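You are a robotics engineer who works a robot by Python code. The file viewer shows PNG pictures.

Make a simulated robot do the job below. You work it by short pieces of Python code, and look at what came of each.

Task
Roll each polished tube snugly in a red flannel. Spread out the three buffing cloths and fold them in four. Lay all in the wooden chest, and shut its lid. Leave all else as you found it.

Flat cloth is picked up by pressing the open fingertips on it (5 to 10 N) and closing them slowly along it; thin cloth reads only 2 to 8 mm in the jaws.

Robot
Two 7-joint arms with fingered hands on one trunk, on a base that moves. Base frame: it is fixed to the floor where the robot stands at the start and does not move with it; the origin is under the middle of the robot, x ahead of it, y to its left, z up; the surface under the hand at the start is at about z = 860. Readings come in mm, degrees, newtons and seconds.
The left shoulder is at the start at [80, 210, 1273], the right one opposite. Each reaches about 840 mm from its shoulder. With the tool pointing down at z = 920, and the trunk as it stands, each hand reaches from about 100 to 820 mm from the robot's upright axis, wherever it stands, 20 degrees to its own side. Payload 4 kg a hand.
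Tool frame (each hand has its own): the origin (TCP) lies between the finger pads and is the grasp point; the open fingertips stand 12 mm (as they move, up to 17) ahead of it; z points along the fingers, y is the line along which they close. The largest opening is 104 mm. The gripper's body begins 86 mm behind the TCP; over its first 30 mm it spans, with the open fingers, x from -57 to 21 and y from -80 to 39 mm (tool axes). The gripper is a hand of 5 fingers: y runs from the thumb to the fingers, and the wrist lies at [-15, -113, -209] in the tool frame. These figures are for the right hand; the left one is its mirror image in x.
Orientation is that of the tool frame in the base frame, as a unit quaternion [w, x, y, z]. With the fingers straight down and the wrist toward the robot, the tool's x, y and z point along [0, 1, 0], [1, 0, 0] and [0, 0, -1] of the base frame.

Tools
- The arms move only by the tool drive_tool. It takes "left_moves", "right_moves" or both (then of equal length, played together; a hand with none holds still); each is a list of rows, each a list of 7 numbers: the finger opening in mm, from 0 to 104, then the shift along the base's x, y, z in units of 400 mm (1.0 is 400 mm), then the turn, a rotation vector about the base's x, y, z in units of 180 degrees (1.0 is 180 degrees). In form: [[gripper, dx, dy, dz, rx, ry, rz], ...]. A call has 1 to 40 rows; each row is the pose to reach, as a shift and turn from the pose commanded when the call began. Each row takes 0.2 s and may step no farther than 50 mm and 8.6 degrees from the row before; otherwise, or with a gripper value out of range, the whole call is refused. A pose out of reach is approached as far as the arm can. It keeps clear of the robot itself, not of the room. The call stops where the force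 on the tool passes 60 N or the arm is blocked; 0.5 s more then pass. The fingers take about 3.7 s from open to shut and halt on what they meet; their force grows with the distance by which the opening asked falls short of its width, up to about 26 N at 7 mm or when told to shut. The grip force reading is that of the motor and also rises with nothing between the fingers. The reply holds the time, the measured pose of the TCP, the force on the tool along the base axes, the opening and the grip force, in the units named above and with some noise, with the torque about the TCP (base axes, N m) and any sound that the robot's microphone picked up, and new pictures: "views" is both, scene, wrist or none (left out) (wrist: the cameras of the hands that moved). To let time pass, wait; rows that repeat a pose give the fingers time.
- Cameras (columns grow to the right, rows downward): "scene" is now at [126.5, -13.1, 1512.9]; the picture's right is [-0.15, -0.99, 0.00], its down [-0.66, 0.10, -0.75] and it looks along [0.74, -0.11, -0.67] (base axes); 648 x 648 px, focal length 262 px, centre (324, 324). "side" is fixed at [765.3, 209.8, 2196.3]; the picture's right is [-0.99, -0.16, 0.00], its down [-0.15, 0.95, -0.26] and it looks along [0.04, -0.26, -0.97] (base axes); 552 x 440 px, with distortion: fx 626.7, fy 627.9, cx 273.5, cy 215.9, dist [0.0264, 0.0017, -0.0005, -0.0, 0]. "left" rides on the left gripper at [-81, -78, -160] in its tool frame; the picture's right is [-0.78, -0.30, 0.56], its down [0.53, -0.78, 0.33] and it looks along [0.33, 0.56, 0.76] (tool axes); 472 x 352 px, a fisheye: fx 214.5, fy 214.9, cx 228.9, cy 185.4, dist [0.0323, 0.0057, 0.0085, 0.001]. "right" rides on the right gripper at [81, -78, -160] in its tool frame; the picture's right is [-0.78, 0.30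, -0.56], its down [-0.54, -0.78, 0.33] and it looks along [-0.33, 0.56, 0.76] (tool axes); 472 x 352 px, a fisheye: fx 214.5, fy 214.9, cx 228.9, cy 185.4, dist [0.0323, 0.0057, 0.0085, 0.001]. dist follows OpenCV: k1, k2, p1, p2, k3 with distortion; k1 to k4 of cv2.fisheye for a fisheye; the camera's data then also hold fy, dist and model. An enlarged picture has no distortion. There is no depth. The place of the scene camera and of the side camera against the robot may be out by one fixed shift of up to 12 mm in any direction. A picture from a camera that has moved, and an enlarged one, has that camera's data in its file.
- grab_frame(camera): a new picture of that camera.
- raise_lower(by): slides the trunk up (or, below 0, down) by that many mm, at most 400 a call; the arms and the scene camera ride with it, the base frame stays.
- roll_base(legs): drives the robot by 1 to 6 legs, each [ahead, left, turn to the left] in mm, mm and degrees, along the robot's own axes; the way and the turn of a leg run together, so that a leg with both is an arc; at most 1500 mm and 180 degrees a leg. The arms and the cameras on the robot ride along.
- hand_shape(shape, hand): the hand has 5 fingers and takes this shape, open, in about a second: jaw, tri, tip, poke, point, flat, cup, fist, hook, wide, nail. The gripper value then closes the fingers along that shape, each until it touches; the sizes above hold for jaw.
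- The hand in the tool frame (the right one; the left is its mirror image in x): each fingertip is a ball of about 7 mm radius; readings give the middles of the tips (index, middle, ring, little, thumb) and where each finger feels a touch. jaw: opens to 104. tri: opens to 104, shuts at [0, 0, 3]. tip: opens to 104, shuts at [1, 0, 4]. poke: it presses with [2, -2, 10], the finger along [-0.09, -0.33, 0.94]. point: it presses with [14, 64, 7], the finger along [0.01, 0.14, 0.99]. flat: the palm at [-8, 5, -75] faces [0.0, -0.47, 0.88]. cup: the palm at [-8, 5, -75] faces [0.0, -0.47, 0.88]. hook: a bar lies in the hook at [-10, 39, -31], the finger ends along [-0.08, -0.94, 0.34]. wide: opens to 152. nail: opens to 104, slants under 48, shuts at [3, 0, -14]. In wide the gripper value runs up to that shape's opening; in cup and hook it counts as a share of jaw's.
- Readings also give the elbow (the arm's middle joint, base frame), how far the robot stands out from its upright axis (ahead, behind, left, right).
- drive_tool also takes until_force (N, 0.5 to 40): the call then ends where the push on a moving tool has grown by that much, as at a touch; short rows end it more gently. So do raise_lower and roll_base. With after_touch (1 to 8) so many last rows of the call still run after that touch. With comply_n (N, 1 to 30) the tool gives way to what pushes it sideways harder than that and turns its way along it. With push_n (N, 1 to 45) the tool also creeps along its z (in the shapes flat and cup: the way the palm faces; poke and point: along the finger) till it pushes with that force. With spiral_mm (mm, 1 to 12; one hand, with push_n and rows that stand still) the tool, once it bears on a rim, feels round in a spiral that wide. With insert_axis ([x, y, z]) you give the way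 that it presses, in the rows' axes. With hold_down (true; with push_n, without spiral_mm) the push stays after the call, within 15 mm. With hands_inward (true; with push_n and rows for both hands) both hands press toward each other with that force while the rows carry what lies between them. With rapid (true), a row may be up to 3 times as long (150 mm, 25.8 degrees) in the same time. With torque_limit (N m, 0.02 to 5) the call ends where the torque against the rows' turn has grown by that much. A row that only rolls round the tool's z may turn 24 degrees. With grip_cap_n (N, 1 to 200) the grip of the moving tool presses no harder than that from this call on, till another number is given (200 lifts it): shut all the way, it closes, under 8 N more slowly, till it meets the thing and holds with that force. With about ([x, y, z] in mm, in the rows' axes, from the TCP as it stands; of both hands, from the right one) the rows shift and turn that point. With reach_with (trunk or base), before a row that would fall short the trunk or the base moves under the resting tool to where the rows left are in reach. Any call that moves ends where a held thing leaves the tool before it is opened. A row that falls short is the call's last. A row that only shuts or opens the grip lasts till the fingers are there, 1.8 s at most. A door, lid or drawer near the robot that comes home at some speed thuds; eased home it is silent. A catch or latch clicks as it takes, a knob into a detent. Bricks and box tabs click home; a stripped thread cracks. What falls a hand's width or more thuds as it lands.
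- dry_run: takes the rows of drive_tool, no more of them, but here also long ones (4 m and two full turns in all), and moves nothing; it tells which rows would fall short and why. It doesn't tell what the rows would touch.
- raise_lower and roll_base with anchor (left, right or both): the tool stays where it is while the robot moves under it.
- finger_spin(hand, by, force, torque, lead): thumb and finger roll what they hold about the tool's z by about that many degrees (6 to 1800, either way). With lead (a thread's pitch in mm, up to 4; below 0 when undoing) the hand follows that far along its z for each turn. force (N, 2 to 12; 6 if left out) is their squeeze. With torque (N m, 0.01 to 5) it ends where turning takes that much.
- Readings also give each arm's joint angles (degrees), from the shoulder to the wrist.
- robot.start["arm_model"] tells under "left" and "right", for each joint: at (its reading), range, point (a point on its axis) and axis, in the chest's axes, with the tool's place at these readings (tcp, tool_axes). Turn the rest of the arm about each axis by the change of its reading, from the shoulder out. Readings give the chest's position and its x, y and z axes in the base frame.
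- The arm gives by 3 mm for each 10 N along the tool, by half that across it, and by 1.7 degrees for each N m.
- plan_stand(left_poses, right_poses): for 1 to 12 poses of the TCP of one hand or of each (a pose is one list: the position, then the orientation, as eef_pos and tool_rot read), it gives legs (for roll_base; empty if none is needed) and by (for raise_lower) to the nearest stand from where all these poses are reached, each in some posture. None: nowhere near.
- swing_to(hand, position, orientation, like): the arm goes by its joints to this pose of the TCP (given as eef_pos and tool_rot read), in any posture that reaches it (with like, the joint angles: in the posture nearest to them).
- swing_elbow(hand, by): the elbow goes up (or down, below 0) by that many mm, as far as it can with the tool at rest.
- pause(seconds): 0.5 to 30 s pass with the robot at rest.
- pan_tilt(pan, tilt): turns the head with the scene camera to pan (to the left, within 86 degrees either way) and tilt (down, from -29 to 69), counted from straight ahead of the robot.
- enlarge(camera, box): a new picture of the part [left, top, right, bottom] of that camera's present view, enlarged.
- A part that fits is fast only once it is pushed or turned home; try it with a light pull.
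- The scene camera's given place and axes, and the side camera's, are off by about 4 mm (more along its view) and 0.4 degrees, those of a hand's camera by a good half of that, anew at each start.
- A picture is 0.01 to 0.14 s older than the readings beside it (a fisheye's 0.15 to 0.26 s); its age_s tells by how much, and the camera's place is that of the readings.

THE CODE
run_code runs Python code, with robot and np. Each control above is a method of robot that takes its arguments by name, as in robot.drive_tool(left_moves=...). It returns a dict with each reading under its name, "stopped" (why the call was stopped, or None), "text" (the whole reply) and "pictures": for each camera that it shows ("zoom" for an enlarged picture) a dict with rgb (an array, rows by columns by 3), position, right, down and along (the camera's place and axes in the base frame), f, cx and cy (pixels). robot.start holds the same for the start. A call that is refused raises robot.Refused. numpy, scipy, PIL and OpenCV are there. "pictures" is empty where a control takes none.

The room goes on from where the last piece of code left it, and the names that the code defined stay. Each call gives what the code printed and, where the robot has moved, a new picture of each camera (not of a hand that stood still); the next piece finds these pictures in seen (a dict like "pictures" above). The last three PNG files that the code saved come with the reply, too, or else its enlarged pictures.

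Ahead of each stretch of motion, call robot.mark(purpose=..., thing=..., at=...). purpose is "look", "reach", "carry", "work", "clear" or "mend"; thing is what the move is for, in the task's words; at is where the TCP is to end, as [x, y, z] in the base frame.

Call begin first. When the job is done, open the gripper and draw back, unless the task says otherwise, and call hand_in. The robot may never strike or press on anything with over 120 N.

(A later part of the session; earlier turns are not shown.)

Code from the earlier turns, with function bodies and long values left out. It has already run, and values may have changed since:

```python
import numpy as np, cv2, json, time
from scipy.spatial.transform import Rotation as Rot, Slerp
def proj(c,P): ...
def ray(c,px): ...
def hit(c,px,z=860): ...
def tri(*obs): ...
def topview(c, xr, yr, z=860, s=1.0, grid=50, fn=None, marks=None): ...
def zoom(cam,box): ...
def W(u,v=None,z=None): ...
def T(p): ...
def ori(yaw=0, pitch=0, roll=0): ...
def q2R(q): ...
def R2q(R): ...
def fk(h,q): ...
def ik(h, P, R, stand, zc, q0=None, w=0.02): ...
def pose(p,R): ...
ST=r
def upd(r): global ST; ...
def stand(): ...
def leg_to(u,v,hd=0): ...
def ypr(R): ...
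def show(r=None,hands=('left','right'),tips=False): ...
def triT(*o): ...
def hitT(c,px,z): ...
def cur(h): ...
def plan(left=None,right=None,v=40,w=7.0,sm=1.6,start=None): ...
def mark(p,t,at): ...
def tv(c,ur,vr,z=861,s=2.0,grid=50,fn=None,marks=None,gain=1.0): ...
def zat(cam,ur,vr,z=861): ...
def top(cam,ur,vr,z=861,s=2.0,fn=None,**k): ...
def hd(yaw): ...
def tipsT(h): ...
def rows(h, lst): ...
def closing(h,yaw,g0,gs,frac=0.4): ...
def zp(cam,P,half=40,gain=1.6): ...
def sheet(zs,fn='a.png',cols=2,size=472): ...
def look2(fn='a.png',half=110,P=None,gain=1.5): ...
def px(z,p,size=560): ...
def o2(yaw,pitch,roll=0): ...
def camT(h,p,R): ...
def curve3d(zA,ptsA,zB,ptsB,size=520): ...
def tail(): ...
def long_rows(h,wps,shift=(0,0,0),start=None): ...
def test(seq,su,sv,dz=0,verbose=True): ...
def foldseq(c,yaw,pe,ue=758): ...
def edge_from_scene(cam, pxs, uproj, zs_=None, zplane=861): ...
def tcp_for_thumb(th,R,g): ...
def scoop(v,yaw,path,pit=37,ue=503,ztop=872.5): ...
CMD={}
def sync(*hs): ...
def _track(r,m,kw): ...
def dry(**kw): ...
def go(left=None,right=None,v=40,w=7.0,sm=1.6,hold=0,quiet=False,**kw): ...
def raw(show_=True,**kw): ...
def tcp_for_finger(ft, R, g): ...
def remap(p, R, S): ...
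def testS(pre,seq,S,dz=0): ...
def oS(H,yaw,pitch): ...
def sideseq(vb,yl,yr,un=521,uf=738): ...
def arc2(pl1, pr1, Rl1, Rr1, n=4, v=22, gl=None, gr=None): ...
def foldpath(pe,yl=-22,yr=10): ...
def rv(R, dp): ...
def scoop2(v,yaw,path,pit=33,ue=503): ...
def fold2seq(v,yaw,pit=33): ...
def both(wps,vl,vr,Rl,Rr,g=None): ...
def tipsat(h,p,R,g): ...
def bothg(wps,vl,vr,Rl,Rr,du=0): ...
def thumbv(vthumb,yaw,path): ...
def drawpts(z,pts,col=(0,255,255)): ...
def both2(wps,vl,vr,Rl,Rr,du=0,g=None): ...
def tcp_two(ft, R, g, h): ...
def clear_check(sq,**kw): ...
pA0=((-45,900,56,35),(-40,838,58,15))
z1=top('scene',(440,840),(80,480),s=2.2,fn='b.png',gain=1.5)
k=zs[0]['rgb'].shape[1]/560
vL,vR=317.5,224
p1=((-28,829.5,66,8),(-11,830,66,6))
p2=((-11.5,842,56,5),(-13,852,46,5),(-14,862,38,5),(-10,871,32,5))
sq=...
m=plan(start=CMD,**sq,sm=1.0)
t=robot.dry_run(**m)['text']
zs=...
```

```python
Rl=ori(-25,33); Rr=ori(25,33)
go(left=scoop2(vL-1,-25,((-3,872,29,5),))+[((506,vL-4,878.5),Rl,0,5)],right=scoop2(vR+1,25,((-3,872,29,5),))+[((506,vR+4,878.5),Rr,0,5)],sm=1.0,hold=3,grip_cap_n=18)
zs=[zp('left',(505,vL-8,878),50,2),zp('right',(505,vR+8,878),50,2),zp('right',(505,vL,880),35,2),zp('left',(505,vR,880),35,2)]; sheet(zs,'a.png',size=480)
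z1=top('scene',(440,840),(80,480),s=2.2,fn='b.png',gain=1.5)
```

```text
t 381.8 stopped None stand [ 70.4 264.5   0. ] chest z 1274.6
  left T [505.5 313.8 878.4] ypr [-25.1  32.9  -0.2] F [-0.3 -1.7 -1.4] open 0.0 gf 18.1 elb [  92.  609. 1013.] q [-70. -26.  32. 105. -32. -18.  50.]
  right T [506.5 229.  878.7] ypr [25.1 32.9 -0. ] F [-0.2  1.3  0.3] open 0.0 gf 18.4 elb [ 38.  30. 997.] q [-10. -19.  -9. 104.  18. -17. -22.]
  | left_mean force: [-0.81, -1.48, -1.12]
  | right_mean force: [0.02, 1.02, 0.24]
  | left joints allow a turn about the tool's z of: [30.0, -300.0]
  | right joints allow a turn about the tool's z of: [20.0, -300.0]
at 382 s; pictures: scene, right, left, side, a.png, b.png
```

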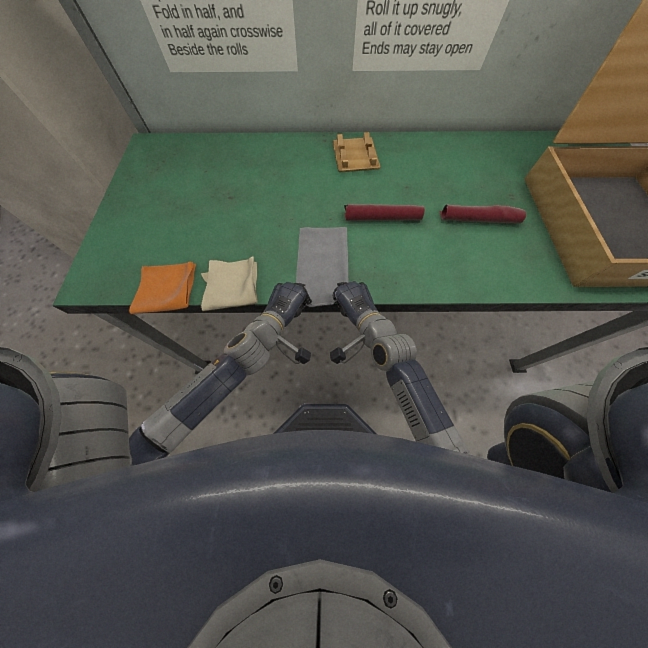

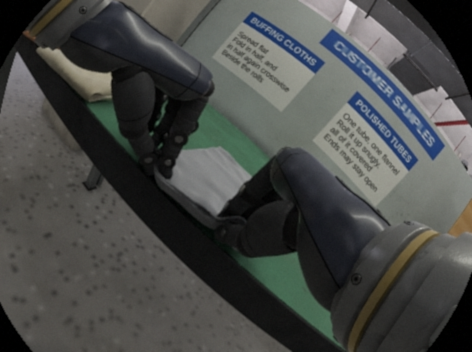

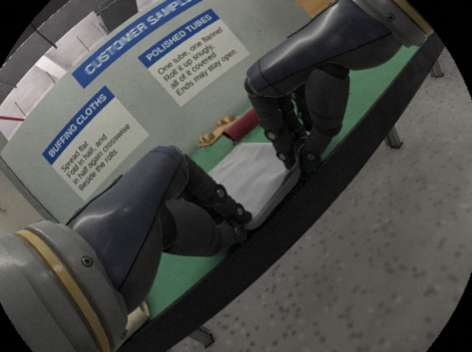

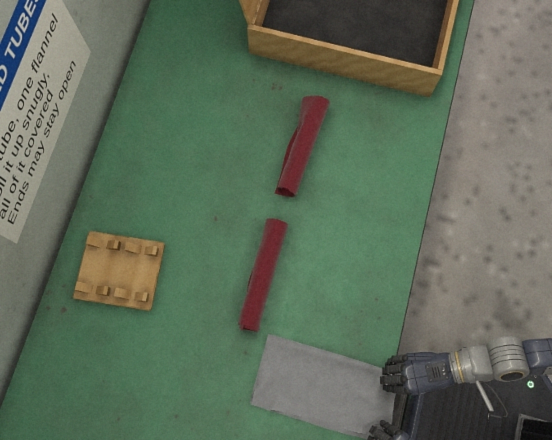

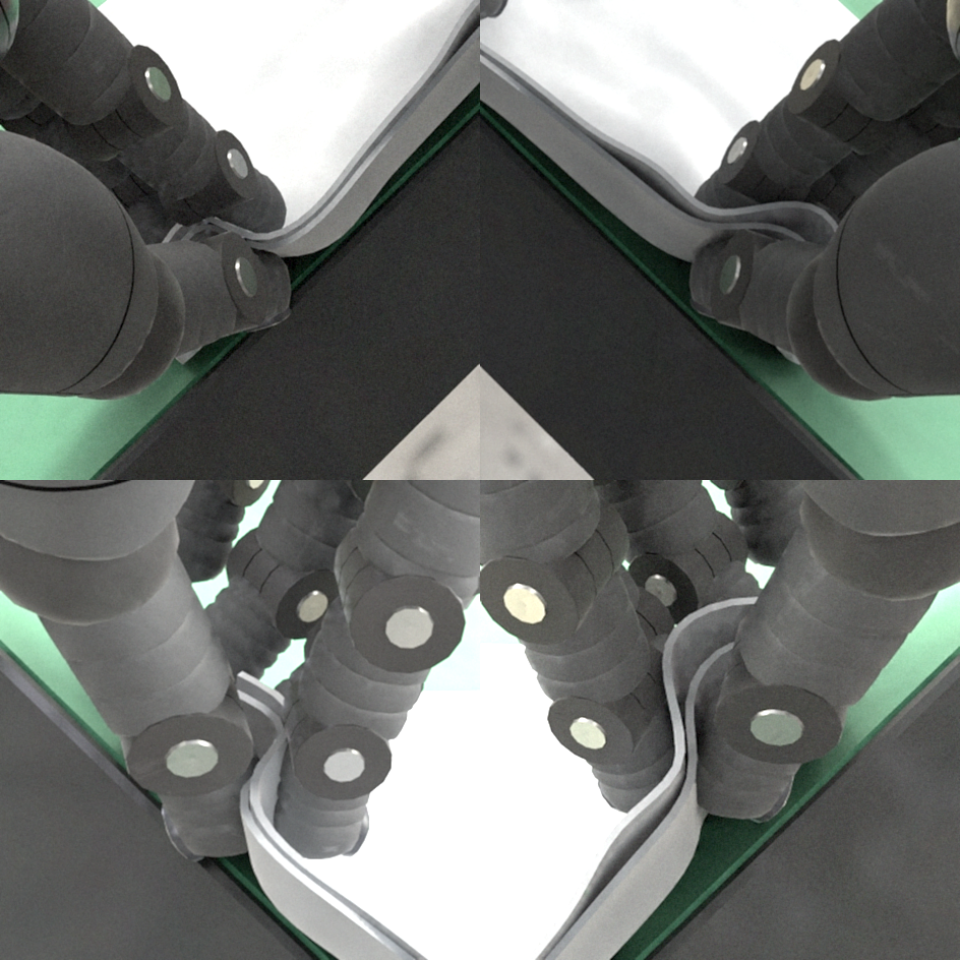

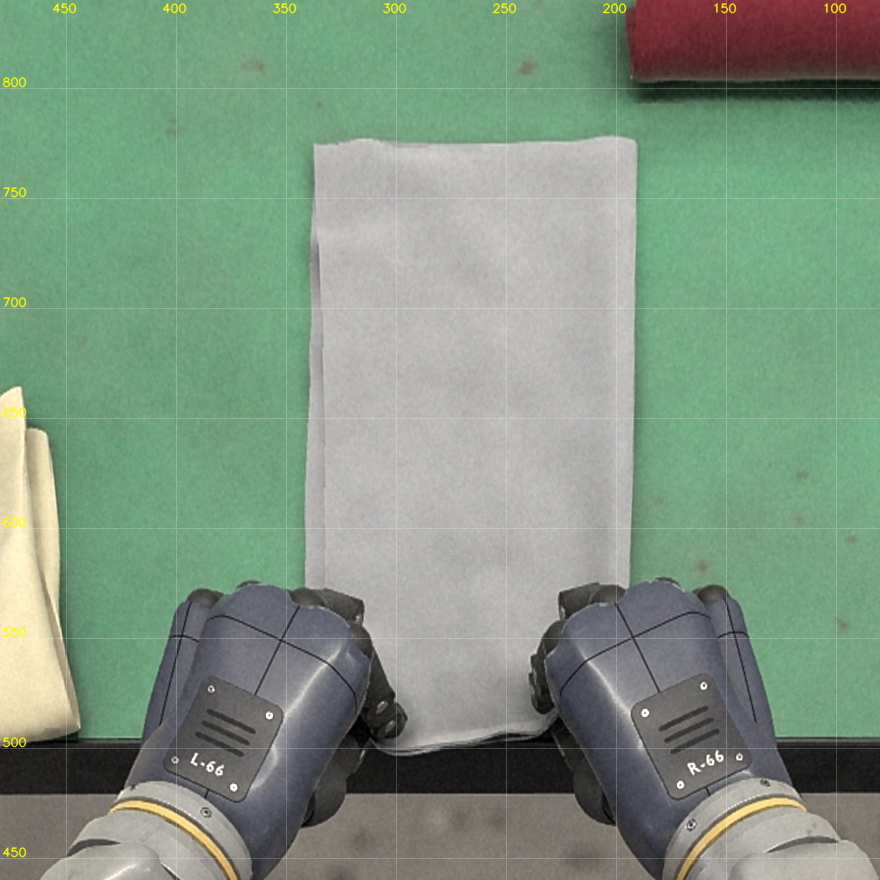

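```python
s1=both2([(499,900,-4,10),(472,955,-14,16),(452,992,-22,14)],312.5,228,Rl,Rr)
s2=both2([(485,992,-32,14),(550,948,-50,16),(600,890,-68,12)],312.5,228,Rl,Rr)
dry(**{h:s1[h]+s2[h] for h in s1})
mark('work','grey buffing cloth',(452,312.5,992))
go(**s1)
z1=top('scene',(400,800),(80,480),s=2.2,fn='b.png',gain=1.5)
look2('a.png',110,P=(500,270,900))
```

```text
25 rows: every row is in reach
t 384.6 stopped None stand [ 70.4 264.5   0. ] chest z 1275.0
  left T [451.3 312.6 992.1] ypr [-23.3  12.8  -9.3] F [-0.5  0.1 -1.1] open 0.0 gf 17.6 elb [131. 564. 989.] q [-88. -16.  62. 131.  12. -72.  17.]
  right T [452.1 228.3 992.7] ypr [23.4 13.   9.2] F [-0.3  0.3 -0.7] open 0.0 gf 17.8 elb [104.  45. 978.] q [ -3.  -6. -19. 130.   6. -75.   3.]
  | left joints allow a turn about the tool's z of: [40.0, -240.0]
  | right joints allow a turn about the tool's z of: [60.0, -240.0]
at 385 s; pictures: scene, right, left, side, b.png, a.png
```

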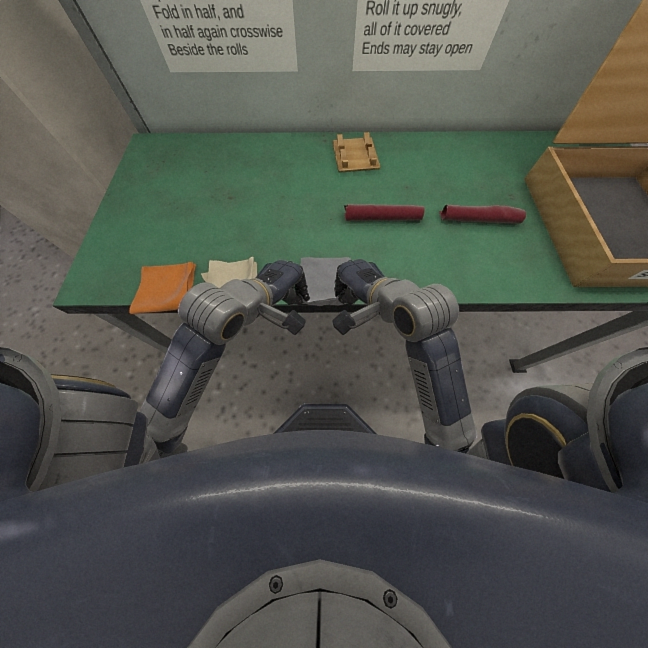

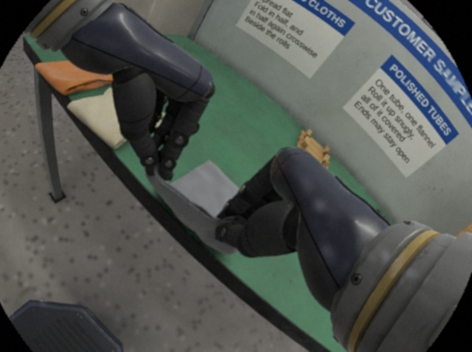

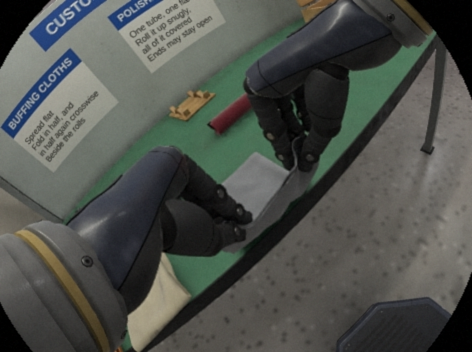

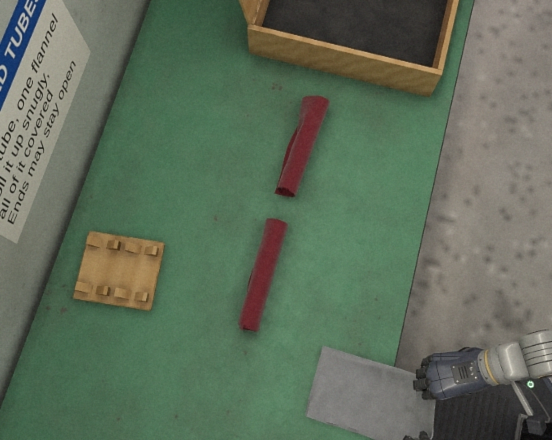

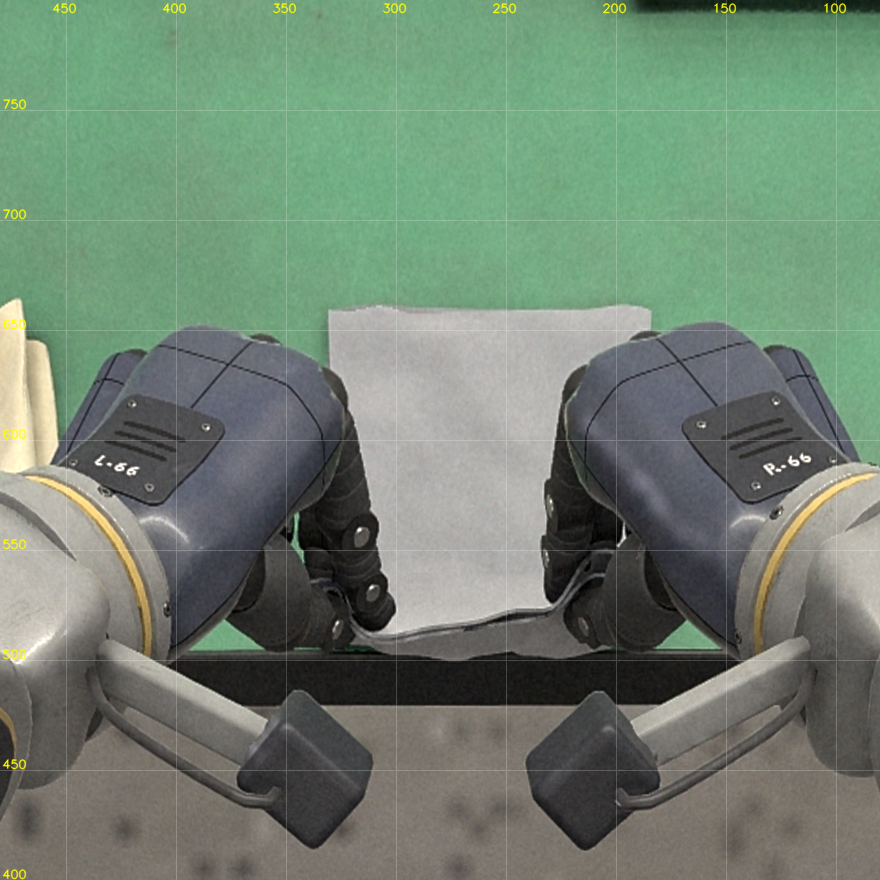

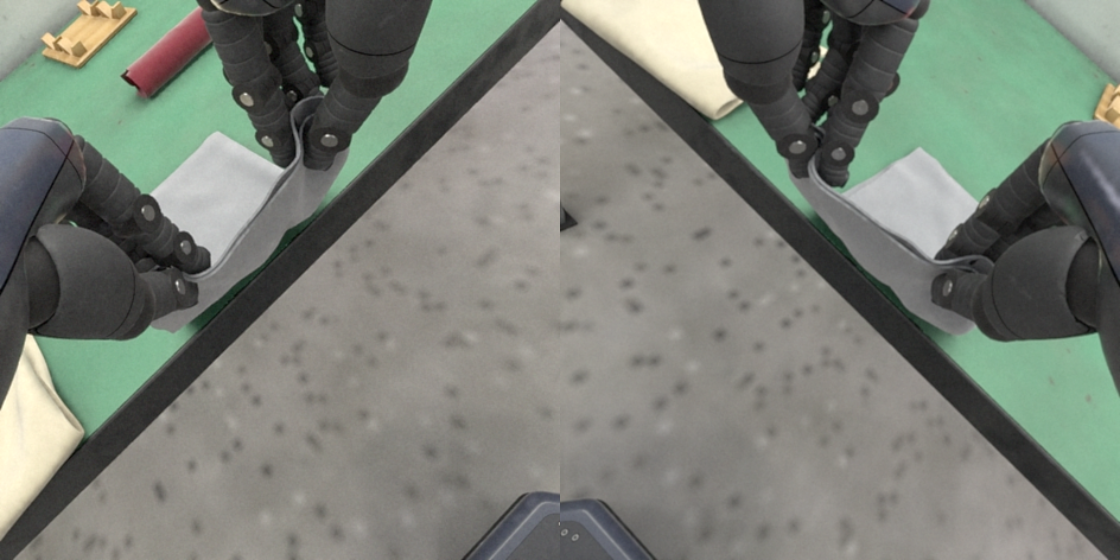

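```python
s0=dict(left=[((422,311,993),None,None,10)],right=[((422,226.5,993),None,None,10)])
go(**s0,sm=1.0,quiet=True)
z1=top('scene',(400,800),(80,480),s=2.2,fn='c.png',gain=1.5)
s2=dict(left=[((u,v_,z),rv(Rl,dp),None,sp) for u,v_,z,dp,sp in [(478,308,992,-32,14),(548,305,948,-50,16),(597,303,892,-68,12)]],
        right=[((u,v_-85,z),rv(Rr,dp),None,sp) for u,v_,z,dp,sp in [(478,308,992,-32,14),(548,305,948,-50,16),(597,303,892,-68,12)]])
mark('work','grey buffing cloth',(597,303,892))
go(**s2)
z1=top('scene',(400,800),(80,480),s=2.2,fn='b.png',gain=1.5)
look2('a.png',110,P=(580,260,880))
```

```text
t 389.9 stopped None stand [ 70.4 264.5   0. ] chest z 1275.2
  left T [596.8 302.2 891.6] ypr [ -9.8 -33.  -23.1] F [-0.2 -1.8 -1.1] open 0.0 gf 18.1 elb [ 338.  339. 1081.] q [-32.  52.  54.  55. -16. -95. -18.]
  right T [597.3 218.5 892.3] ypr [ 10.3 -32.8  23.1] F [-0.9 -2.7  0.4] open 0.0 gf 18.5 elb [ 343.   53. 1044.] q [ -1.  44. -13.  56.  32. -92.   5.]
  | left joints allow a turn about the tool's z of: [60.0, -80.0]
  | right joints allow a turn about the tool's z of: [80.0, -50.0]
at 390 s; pictures: scene, right, left, side, c.png, b.png, a.png
```

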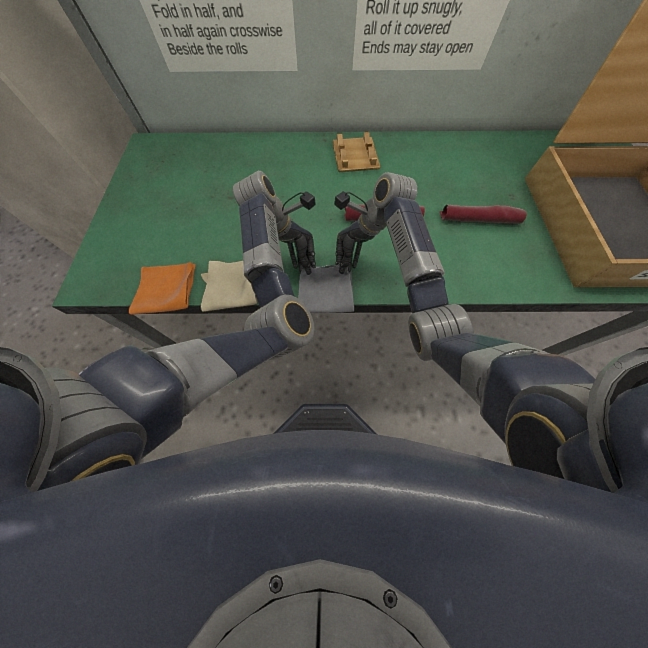

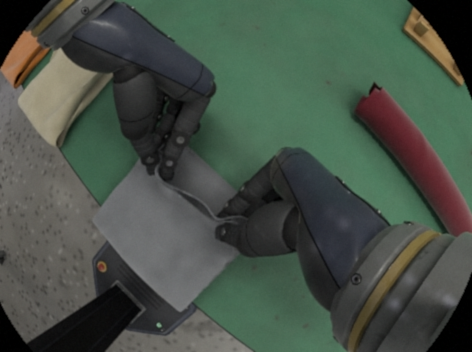

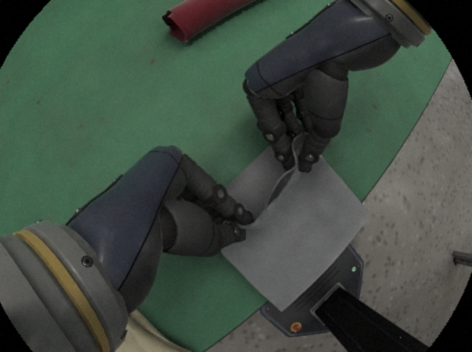

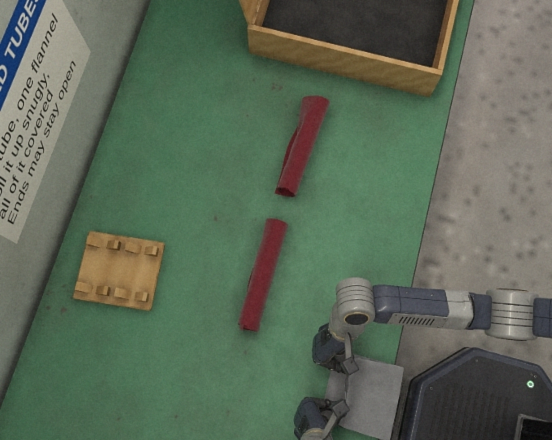

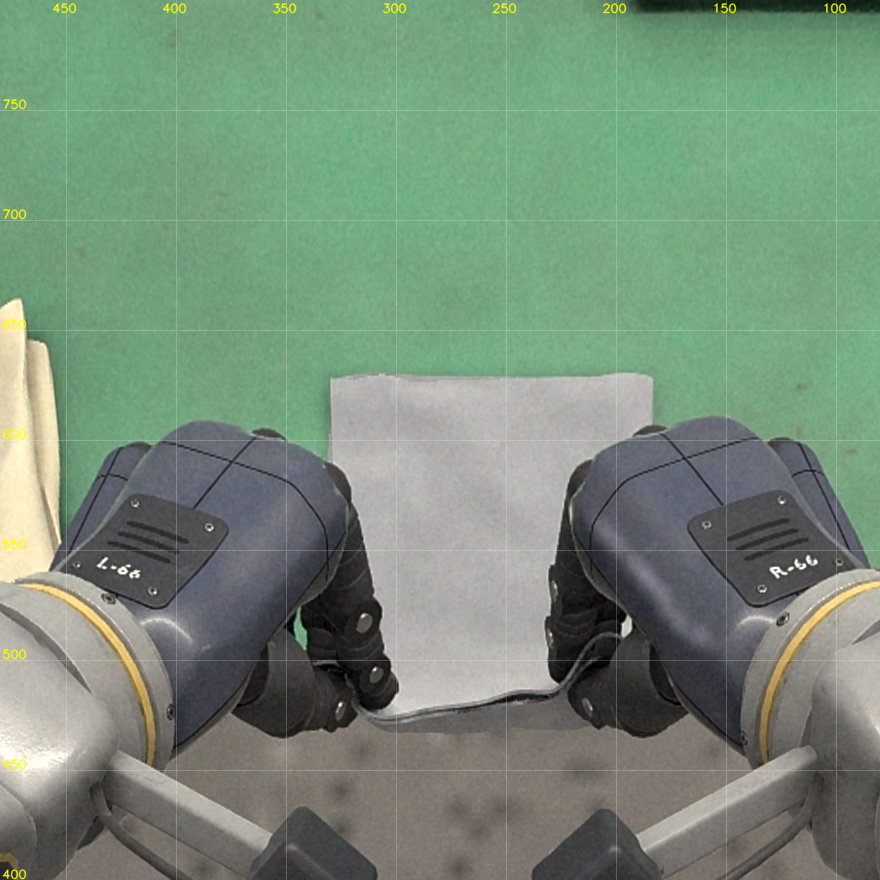

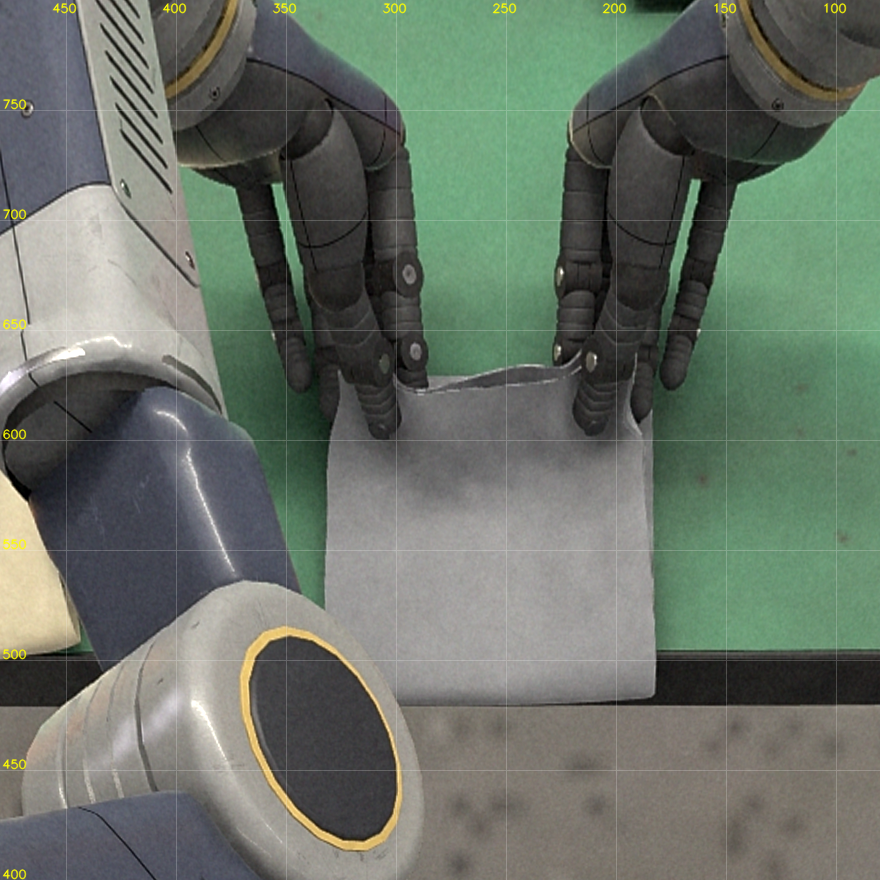

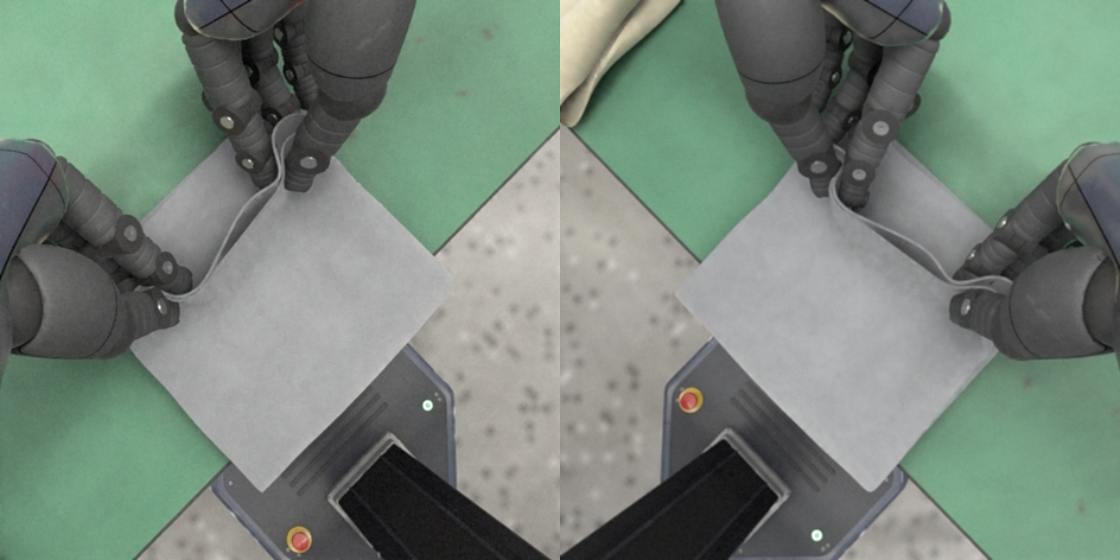

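```python
mark('clear','grey buffing cloth',(670,303,960))
seq=bothg([(603,886,-68,0,5),(609,889.5,-66,18,4),(612,889.5,-65,20,3),(634,887,-54,22,8),(660,890,-42,24,12),(665,965,-25,30,20)],303,218,Rl,Rr,du=-2)
clear_check(seq,sm=1.2)
go(**seq,sm=1.2)
look2('a.png',120,P=(560,260,865))
z1=top('scene',(440,760),(140,860),s=1.6,fn='b.png',gain=1.4)
```

```text
[(67, 67, 876, 876), (67, 67, 872, 872), (67, 65, 870, 870), (67, 63, 870, 870), (67, 61, 870, 870), (67, 61, 871, 871), (67, 61, 871, 871), (67, 59, 871, 871), (67, 59, 872, 872), (67, 59, 874, 874), (67, 59, 878, 878), (67, 59, 890, 890), (67, 57, 912, 912), (67, 57, 933, 933), (67, 57, 951, 951), (67, 57, 958, 958)]
t 393.5 stopped None stand [ 70.4 264.5   0. ] chest z 1274.4
  left T [665.6 302.3 965. ] ypr [-23.1  10.1 -10.2] F [-0.6  0.6 -0.9] open 31.0 gf 0.1 elb [ 274.  329. 1041.] q [-45.  41.  54.  84.  -0. -73. -32.]
  right T [663.4 217.5 964.9] ypr [22.8 10.  10.3] F [-0.5  0.2 -2.2] open 31.3 gf 0.0 elb [ 287.   45. 1006.] q [  1.  31. -15.  85.  22. -68.  -3.]
  | left joints allow a turn about the tool's z of: [110.0, -150.0]
  | right joints allow a turn about the tool's z of: [150.0, -110.0]
at 393 s; pictures: scene, right, left, side, a.png, b.png
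```

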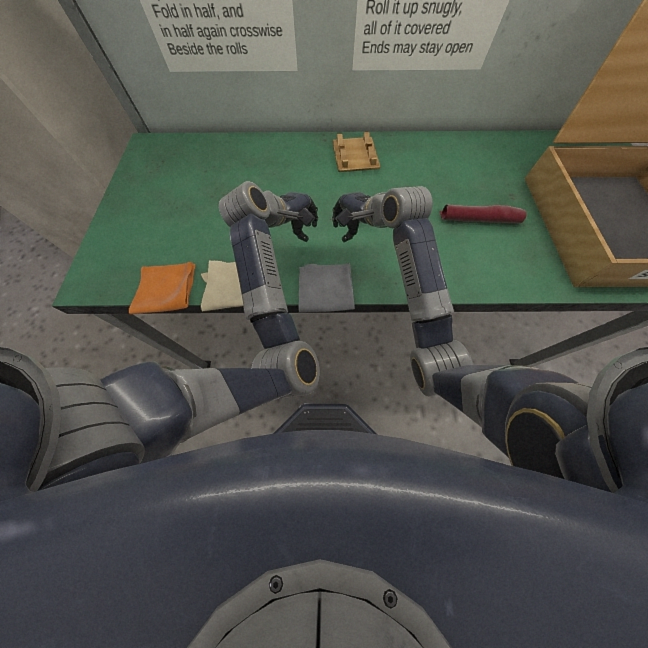

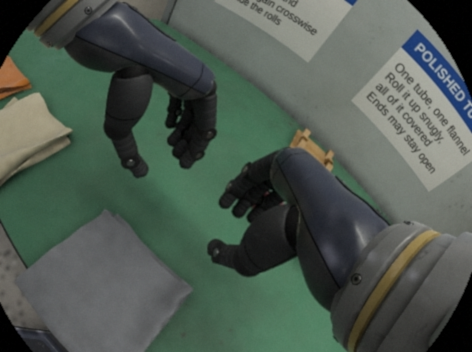

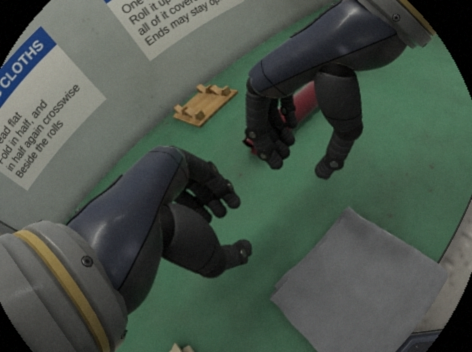

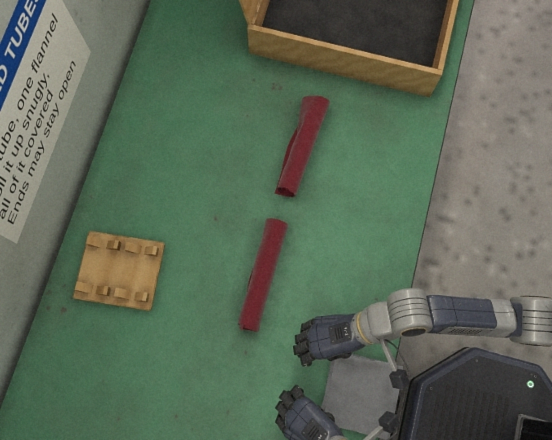

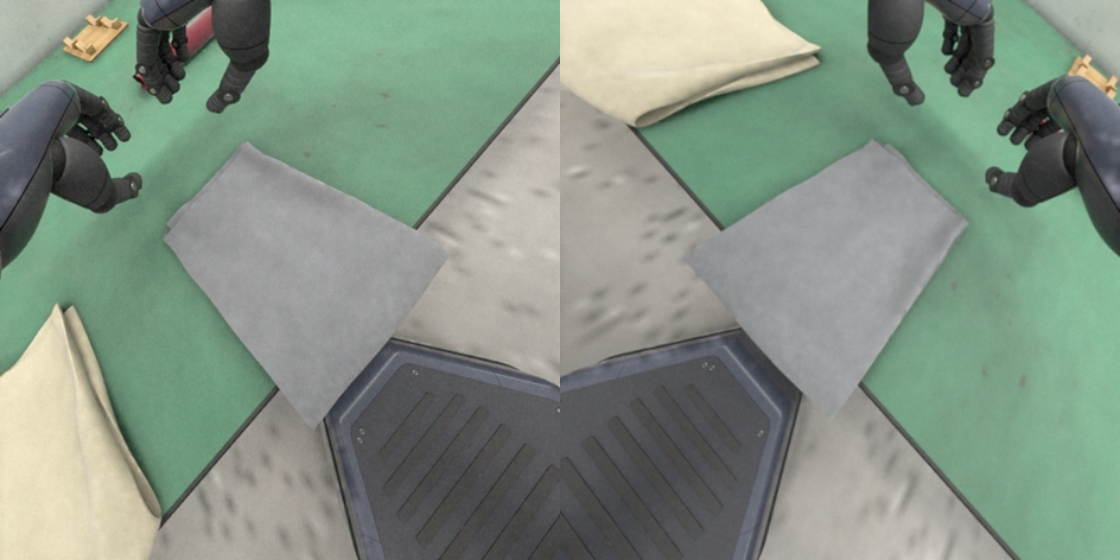

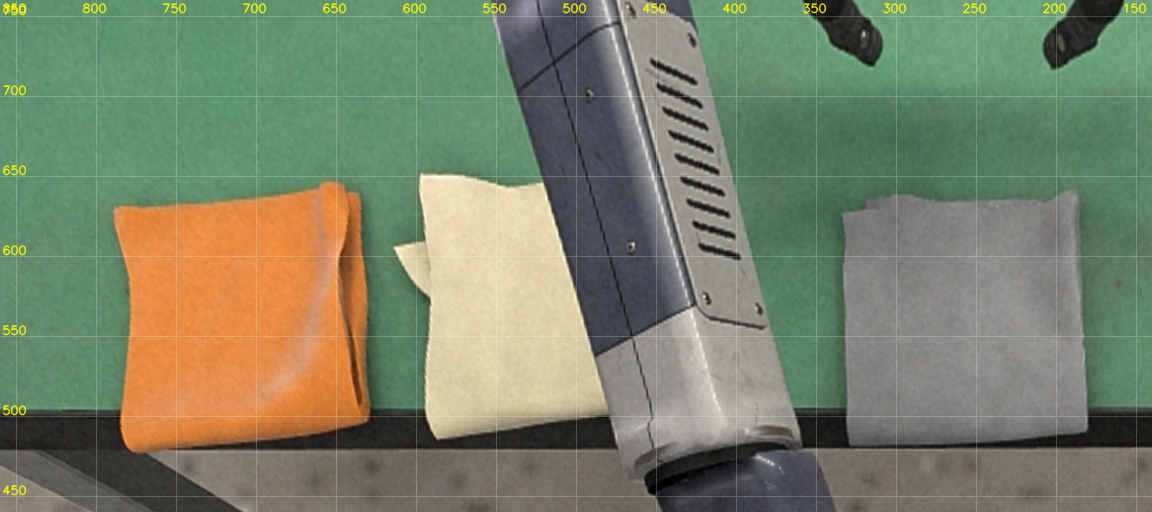

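```python
mark('reach','folded buffing cloths',(665,660,965))
r=upd(robot.roll_base(legs=[leg_to(70,620,0)])); sync(); show()
z1=top('scene',(440,700),(420,820),s=2.6,fn='b.png',z=870)
zs=[zp('left',(610,595,870),45,1.5),zp('right',(610,595,870),45,1.5),zp('left',(560,520,870),70,1.5),zp('right',(560,520,870),90,1.5)]; sheet(zs,'a.png',size=520)
```

```text
t 396.3 stopped None stand [ 73.6 624.5   0. ] chest z 1274.4
  left T [664.9 663.2 965. ] ypr [-23.   10.1 -10.6] F [-0.3 -0.9 -1. ] open 31.0 gf 0.1 elb [ 273.  688. 1041.] q [-45.  41.  55.  84.  -0. -73. -32.]
  right T [663.5 578.3 964.7] ypr [22.9  9.9 10.2] F [-0.3 -0.1 -0.1] open 31.3 gf 0.0 elb [ 287.  404. 1007.] q [  1.  31. -15.  85.  22. -68.  -3.]
at 396 s; pictures: scene, right, left, side, b.png, a.png
```

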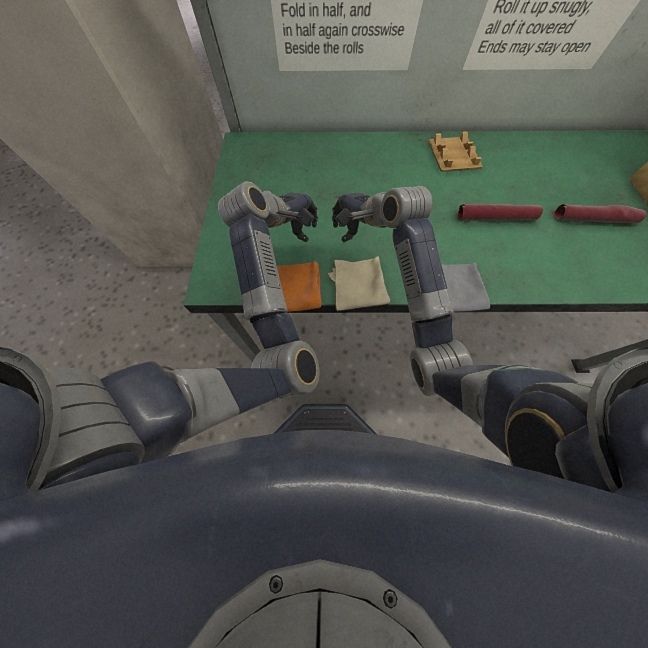

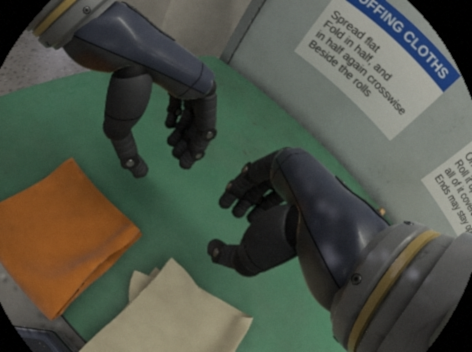

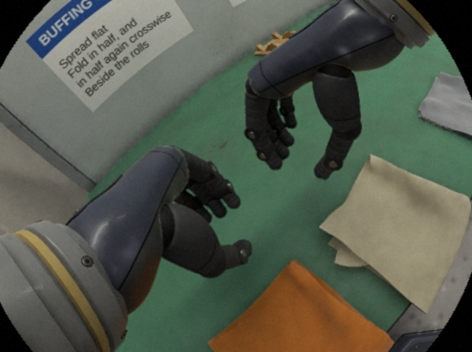

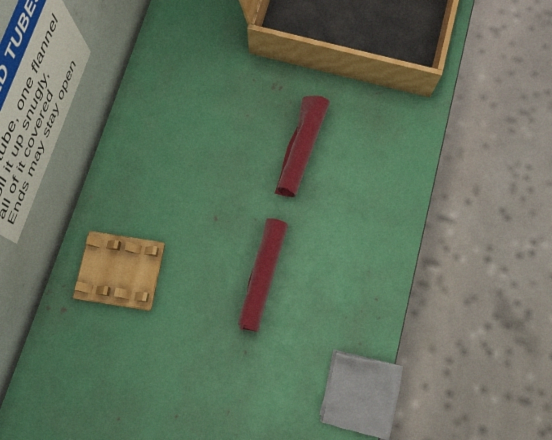

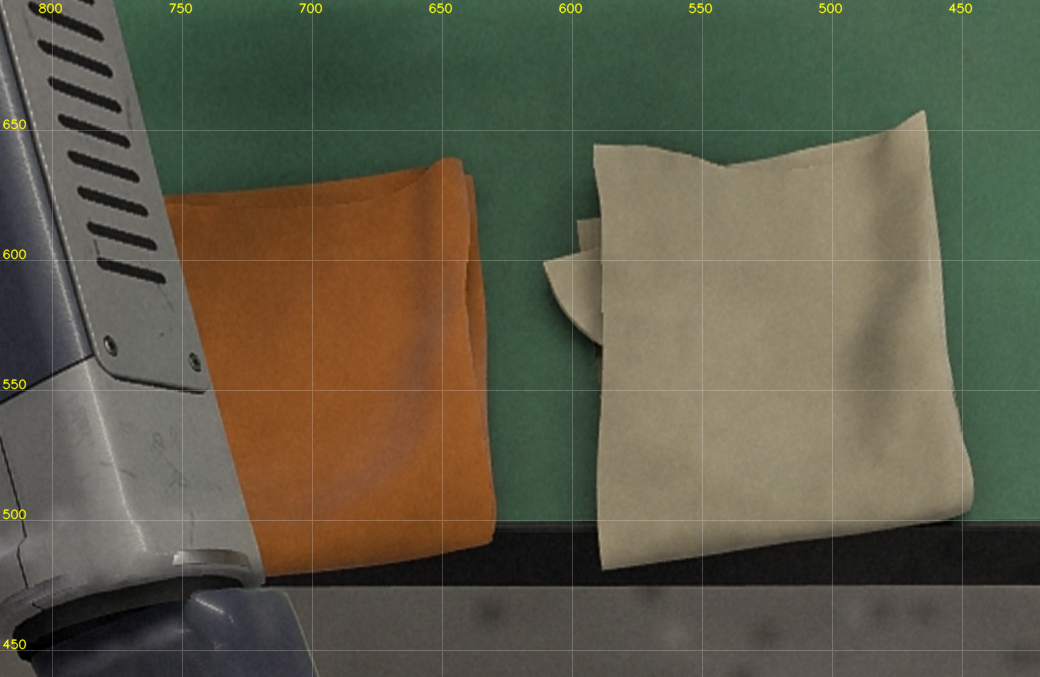

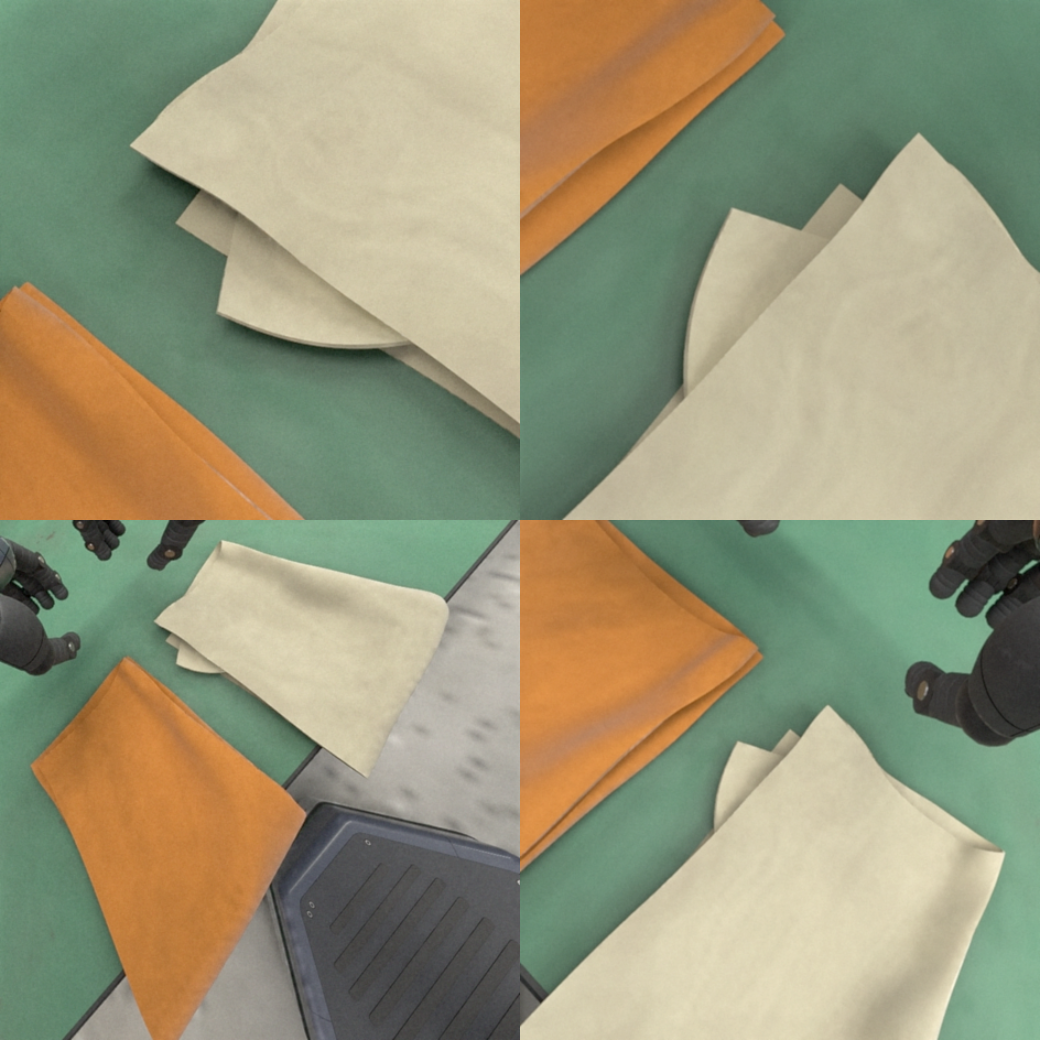

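```python
vO,vC=708,520
RC=ori(10,27)
pC=tcp_two((543,vC+2,873.0),RC,84,'right'); print(pC,tipsat('right',pC,RC,84).tolist())
lw=scoop2(vO,-10,((-48,915,60,30),(-42,870,66,15),(-40,848,68,10)))
sq=dict(left=lw,right=[(pC+[5,0,75],RC,76,30),(pC+[0,0,20],RC,84,18),(pC,RC,84,7)])
clear_check(sq)
m=plan(start=CMD,**sq); t=robot.dry_run(**m)['text']; print(t[:200])
if 'every row' in t:
    mark('reach','folded buffing cloths',pC)
    go(**sq)
    print(tipsT('right'))
    if ST['stopped'] is None:
        mark('work','cream buffing cloth',pC+[-17,0,0])
        go(right=[(pC+[-17,0,0],RC,84,5)],sm=1.0)
z1=top('scene',(440,700),(420,820),s=2.6,fn='b.png',z=870)
zs=[zp('left',(490,vO,865),55,1.6),zp('right',(490,vC,865),55,1.6),zp('right',(490,vO,865),35,1.6),zp('left',(490,vC,865),35,1.6)]; sheet(zs,'a.png',size=480)
```

```text
[497.82617892 516.57320305 854.22939096] [[541.0, 530.0, 874.0], [545.0, 514.0, 873.0], [547.0, 497.0, 877.0], [539.0, 480.0, 892.0], [455.0, 509.0, 830.0]]
[(68, 59, 957, 956), (70, 70, 952, 951), (72, 82, 947, 945), (74, 97, 942, 939), (76, 109, 937, 932), (78, 122, 931, 926), (80, 136, 925, 919), (82, 150, 920, 912), (82, 161, 912, 902), (81, 163, 900, 887), (80, 163, 886, 870), (79, 162, 873, 854), (79, 162, 864, 844), (79, 162, 857, 838), (78, 161, 850, 832), (78, 161, 848, 830)]
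every row is in reach
left fingertips at the last pose, as now bent (base frame): [[588.0, 632.0, 882.0], [593.0, 649.0, 882.0], [595.0, 665.0, 885.0], [595.0, 680.0, 897.0], [553.0, 649.0, 858.0]]
ri
t 399.9 stopped None stand [ 73.6 624.5   0. ] chest z 1274.8
  left T [495.5 702.  873.4] ypr [-9.7 33.1 -0.2] F [-0.6 -0.3 -1.6] open 65.4 gf 0.1 elb [  80.  965. 1014.] q [-64. -26.  20. 106. -59. -35.  77.]
  right T [497.8 516.7 854.5] ypr [ 9.8 26.9 -0. ] F [-0.6  0.8 -0.9] open 82.3 gf 0.1 elb [  11.  417. 1009.] q [  4. -24. -15. 106.  -7. -19.   2.]
  | left joints allow a turn about the tool's z of: [50.0, -290.0]
  | right joints allow a turn about the tool's z of: [10.0, -90.0]
[[541.  529.9 873. ]
 [544.8 514.  873.3]
 [546.2 496.  876.8]
 [541.3 481.7 889.2]
 [455.3 508.9 830.1]]
t 401.2 stopped None stand [ 73.6 624.5   0. ] chest z 1274.8
  right T [480.  516.4 854.2] ypr [ 9.8 26.9 -0. ] F [-0.6  0.5 -0.5] open 82.3 gf 0.0 elb [  -6.  418. 1019.] q [  4. -28. -14. 108.  -8. -17.   1.]
  | right joints allow a turn about the tool's z of: [10.0, -100.0]
at 401 s; pictures: scene, right, left, side, b.png, a.png
```

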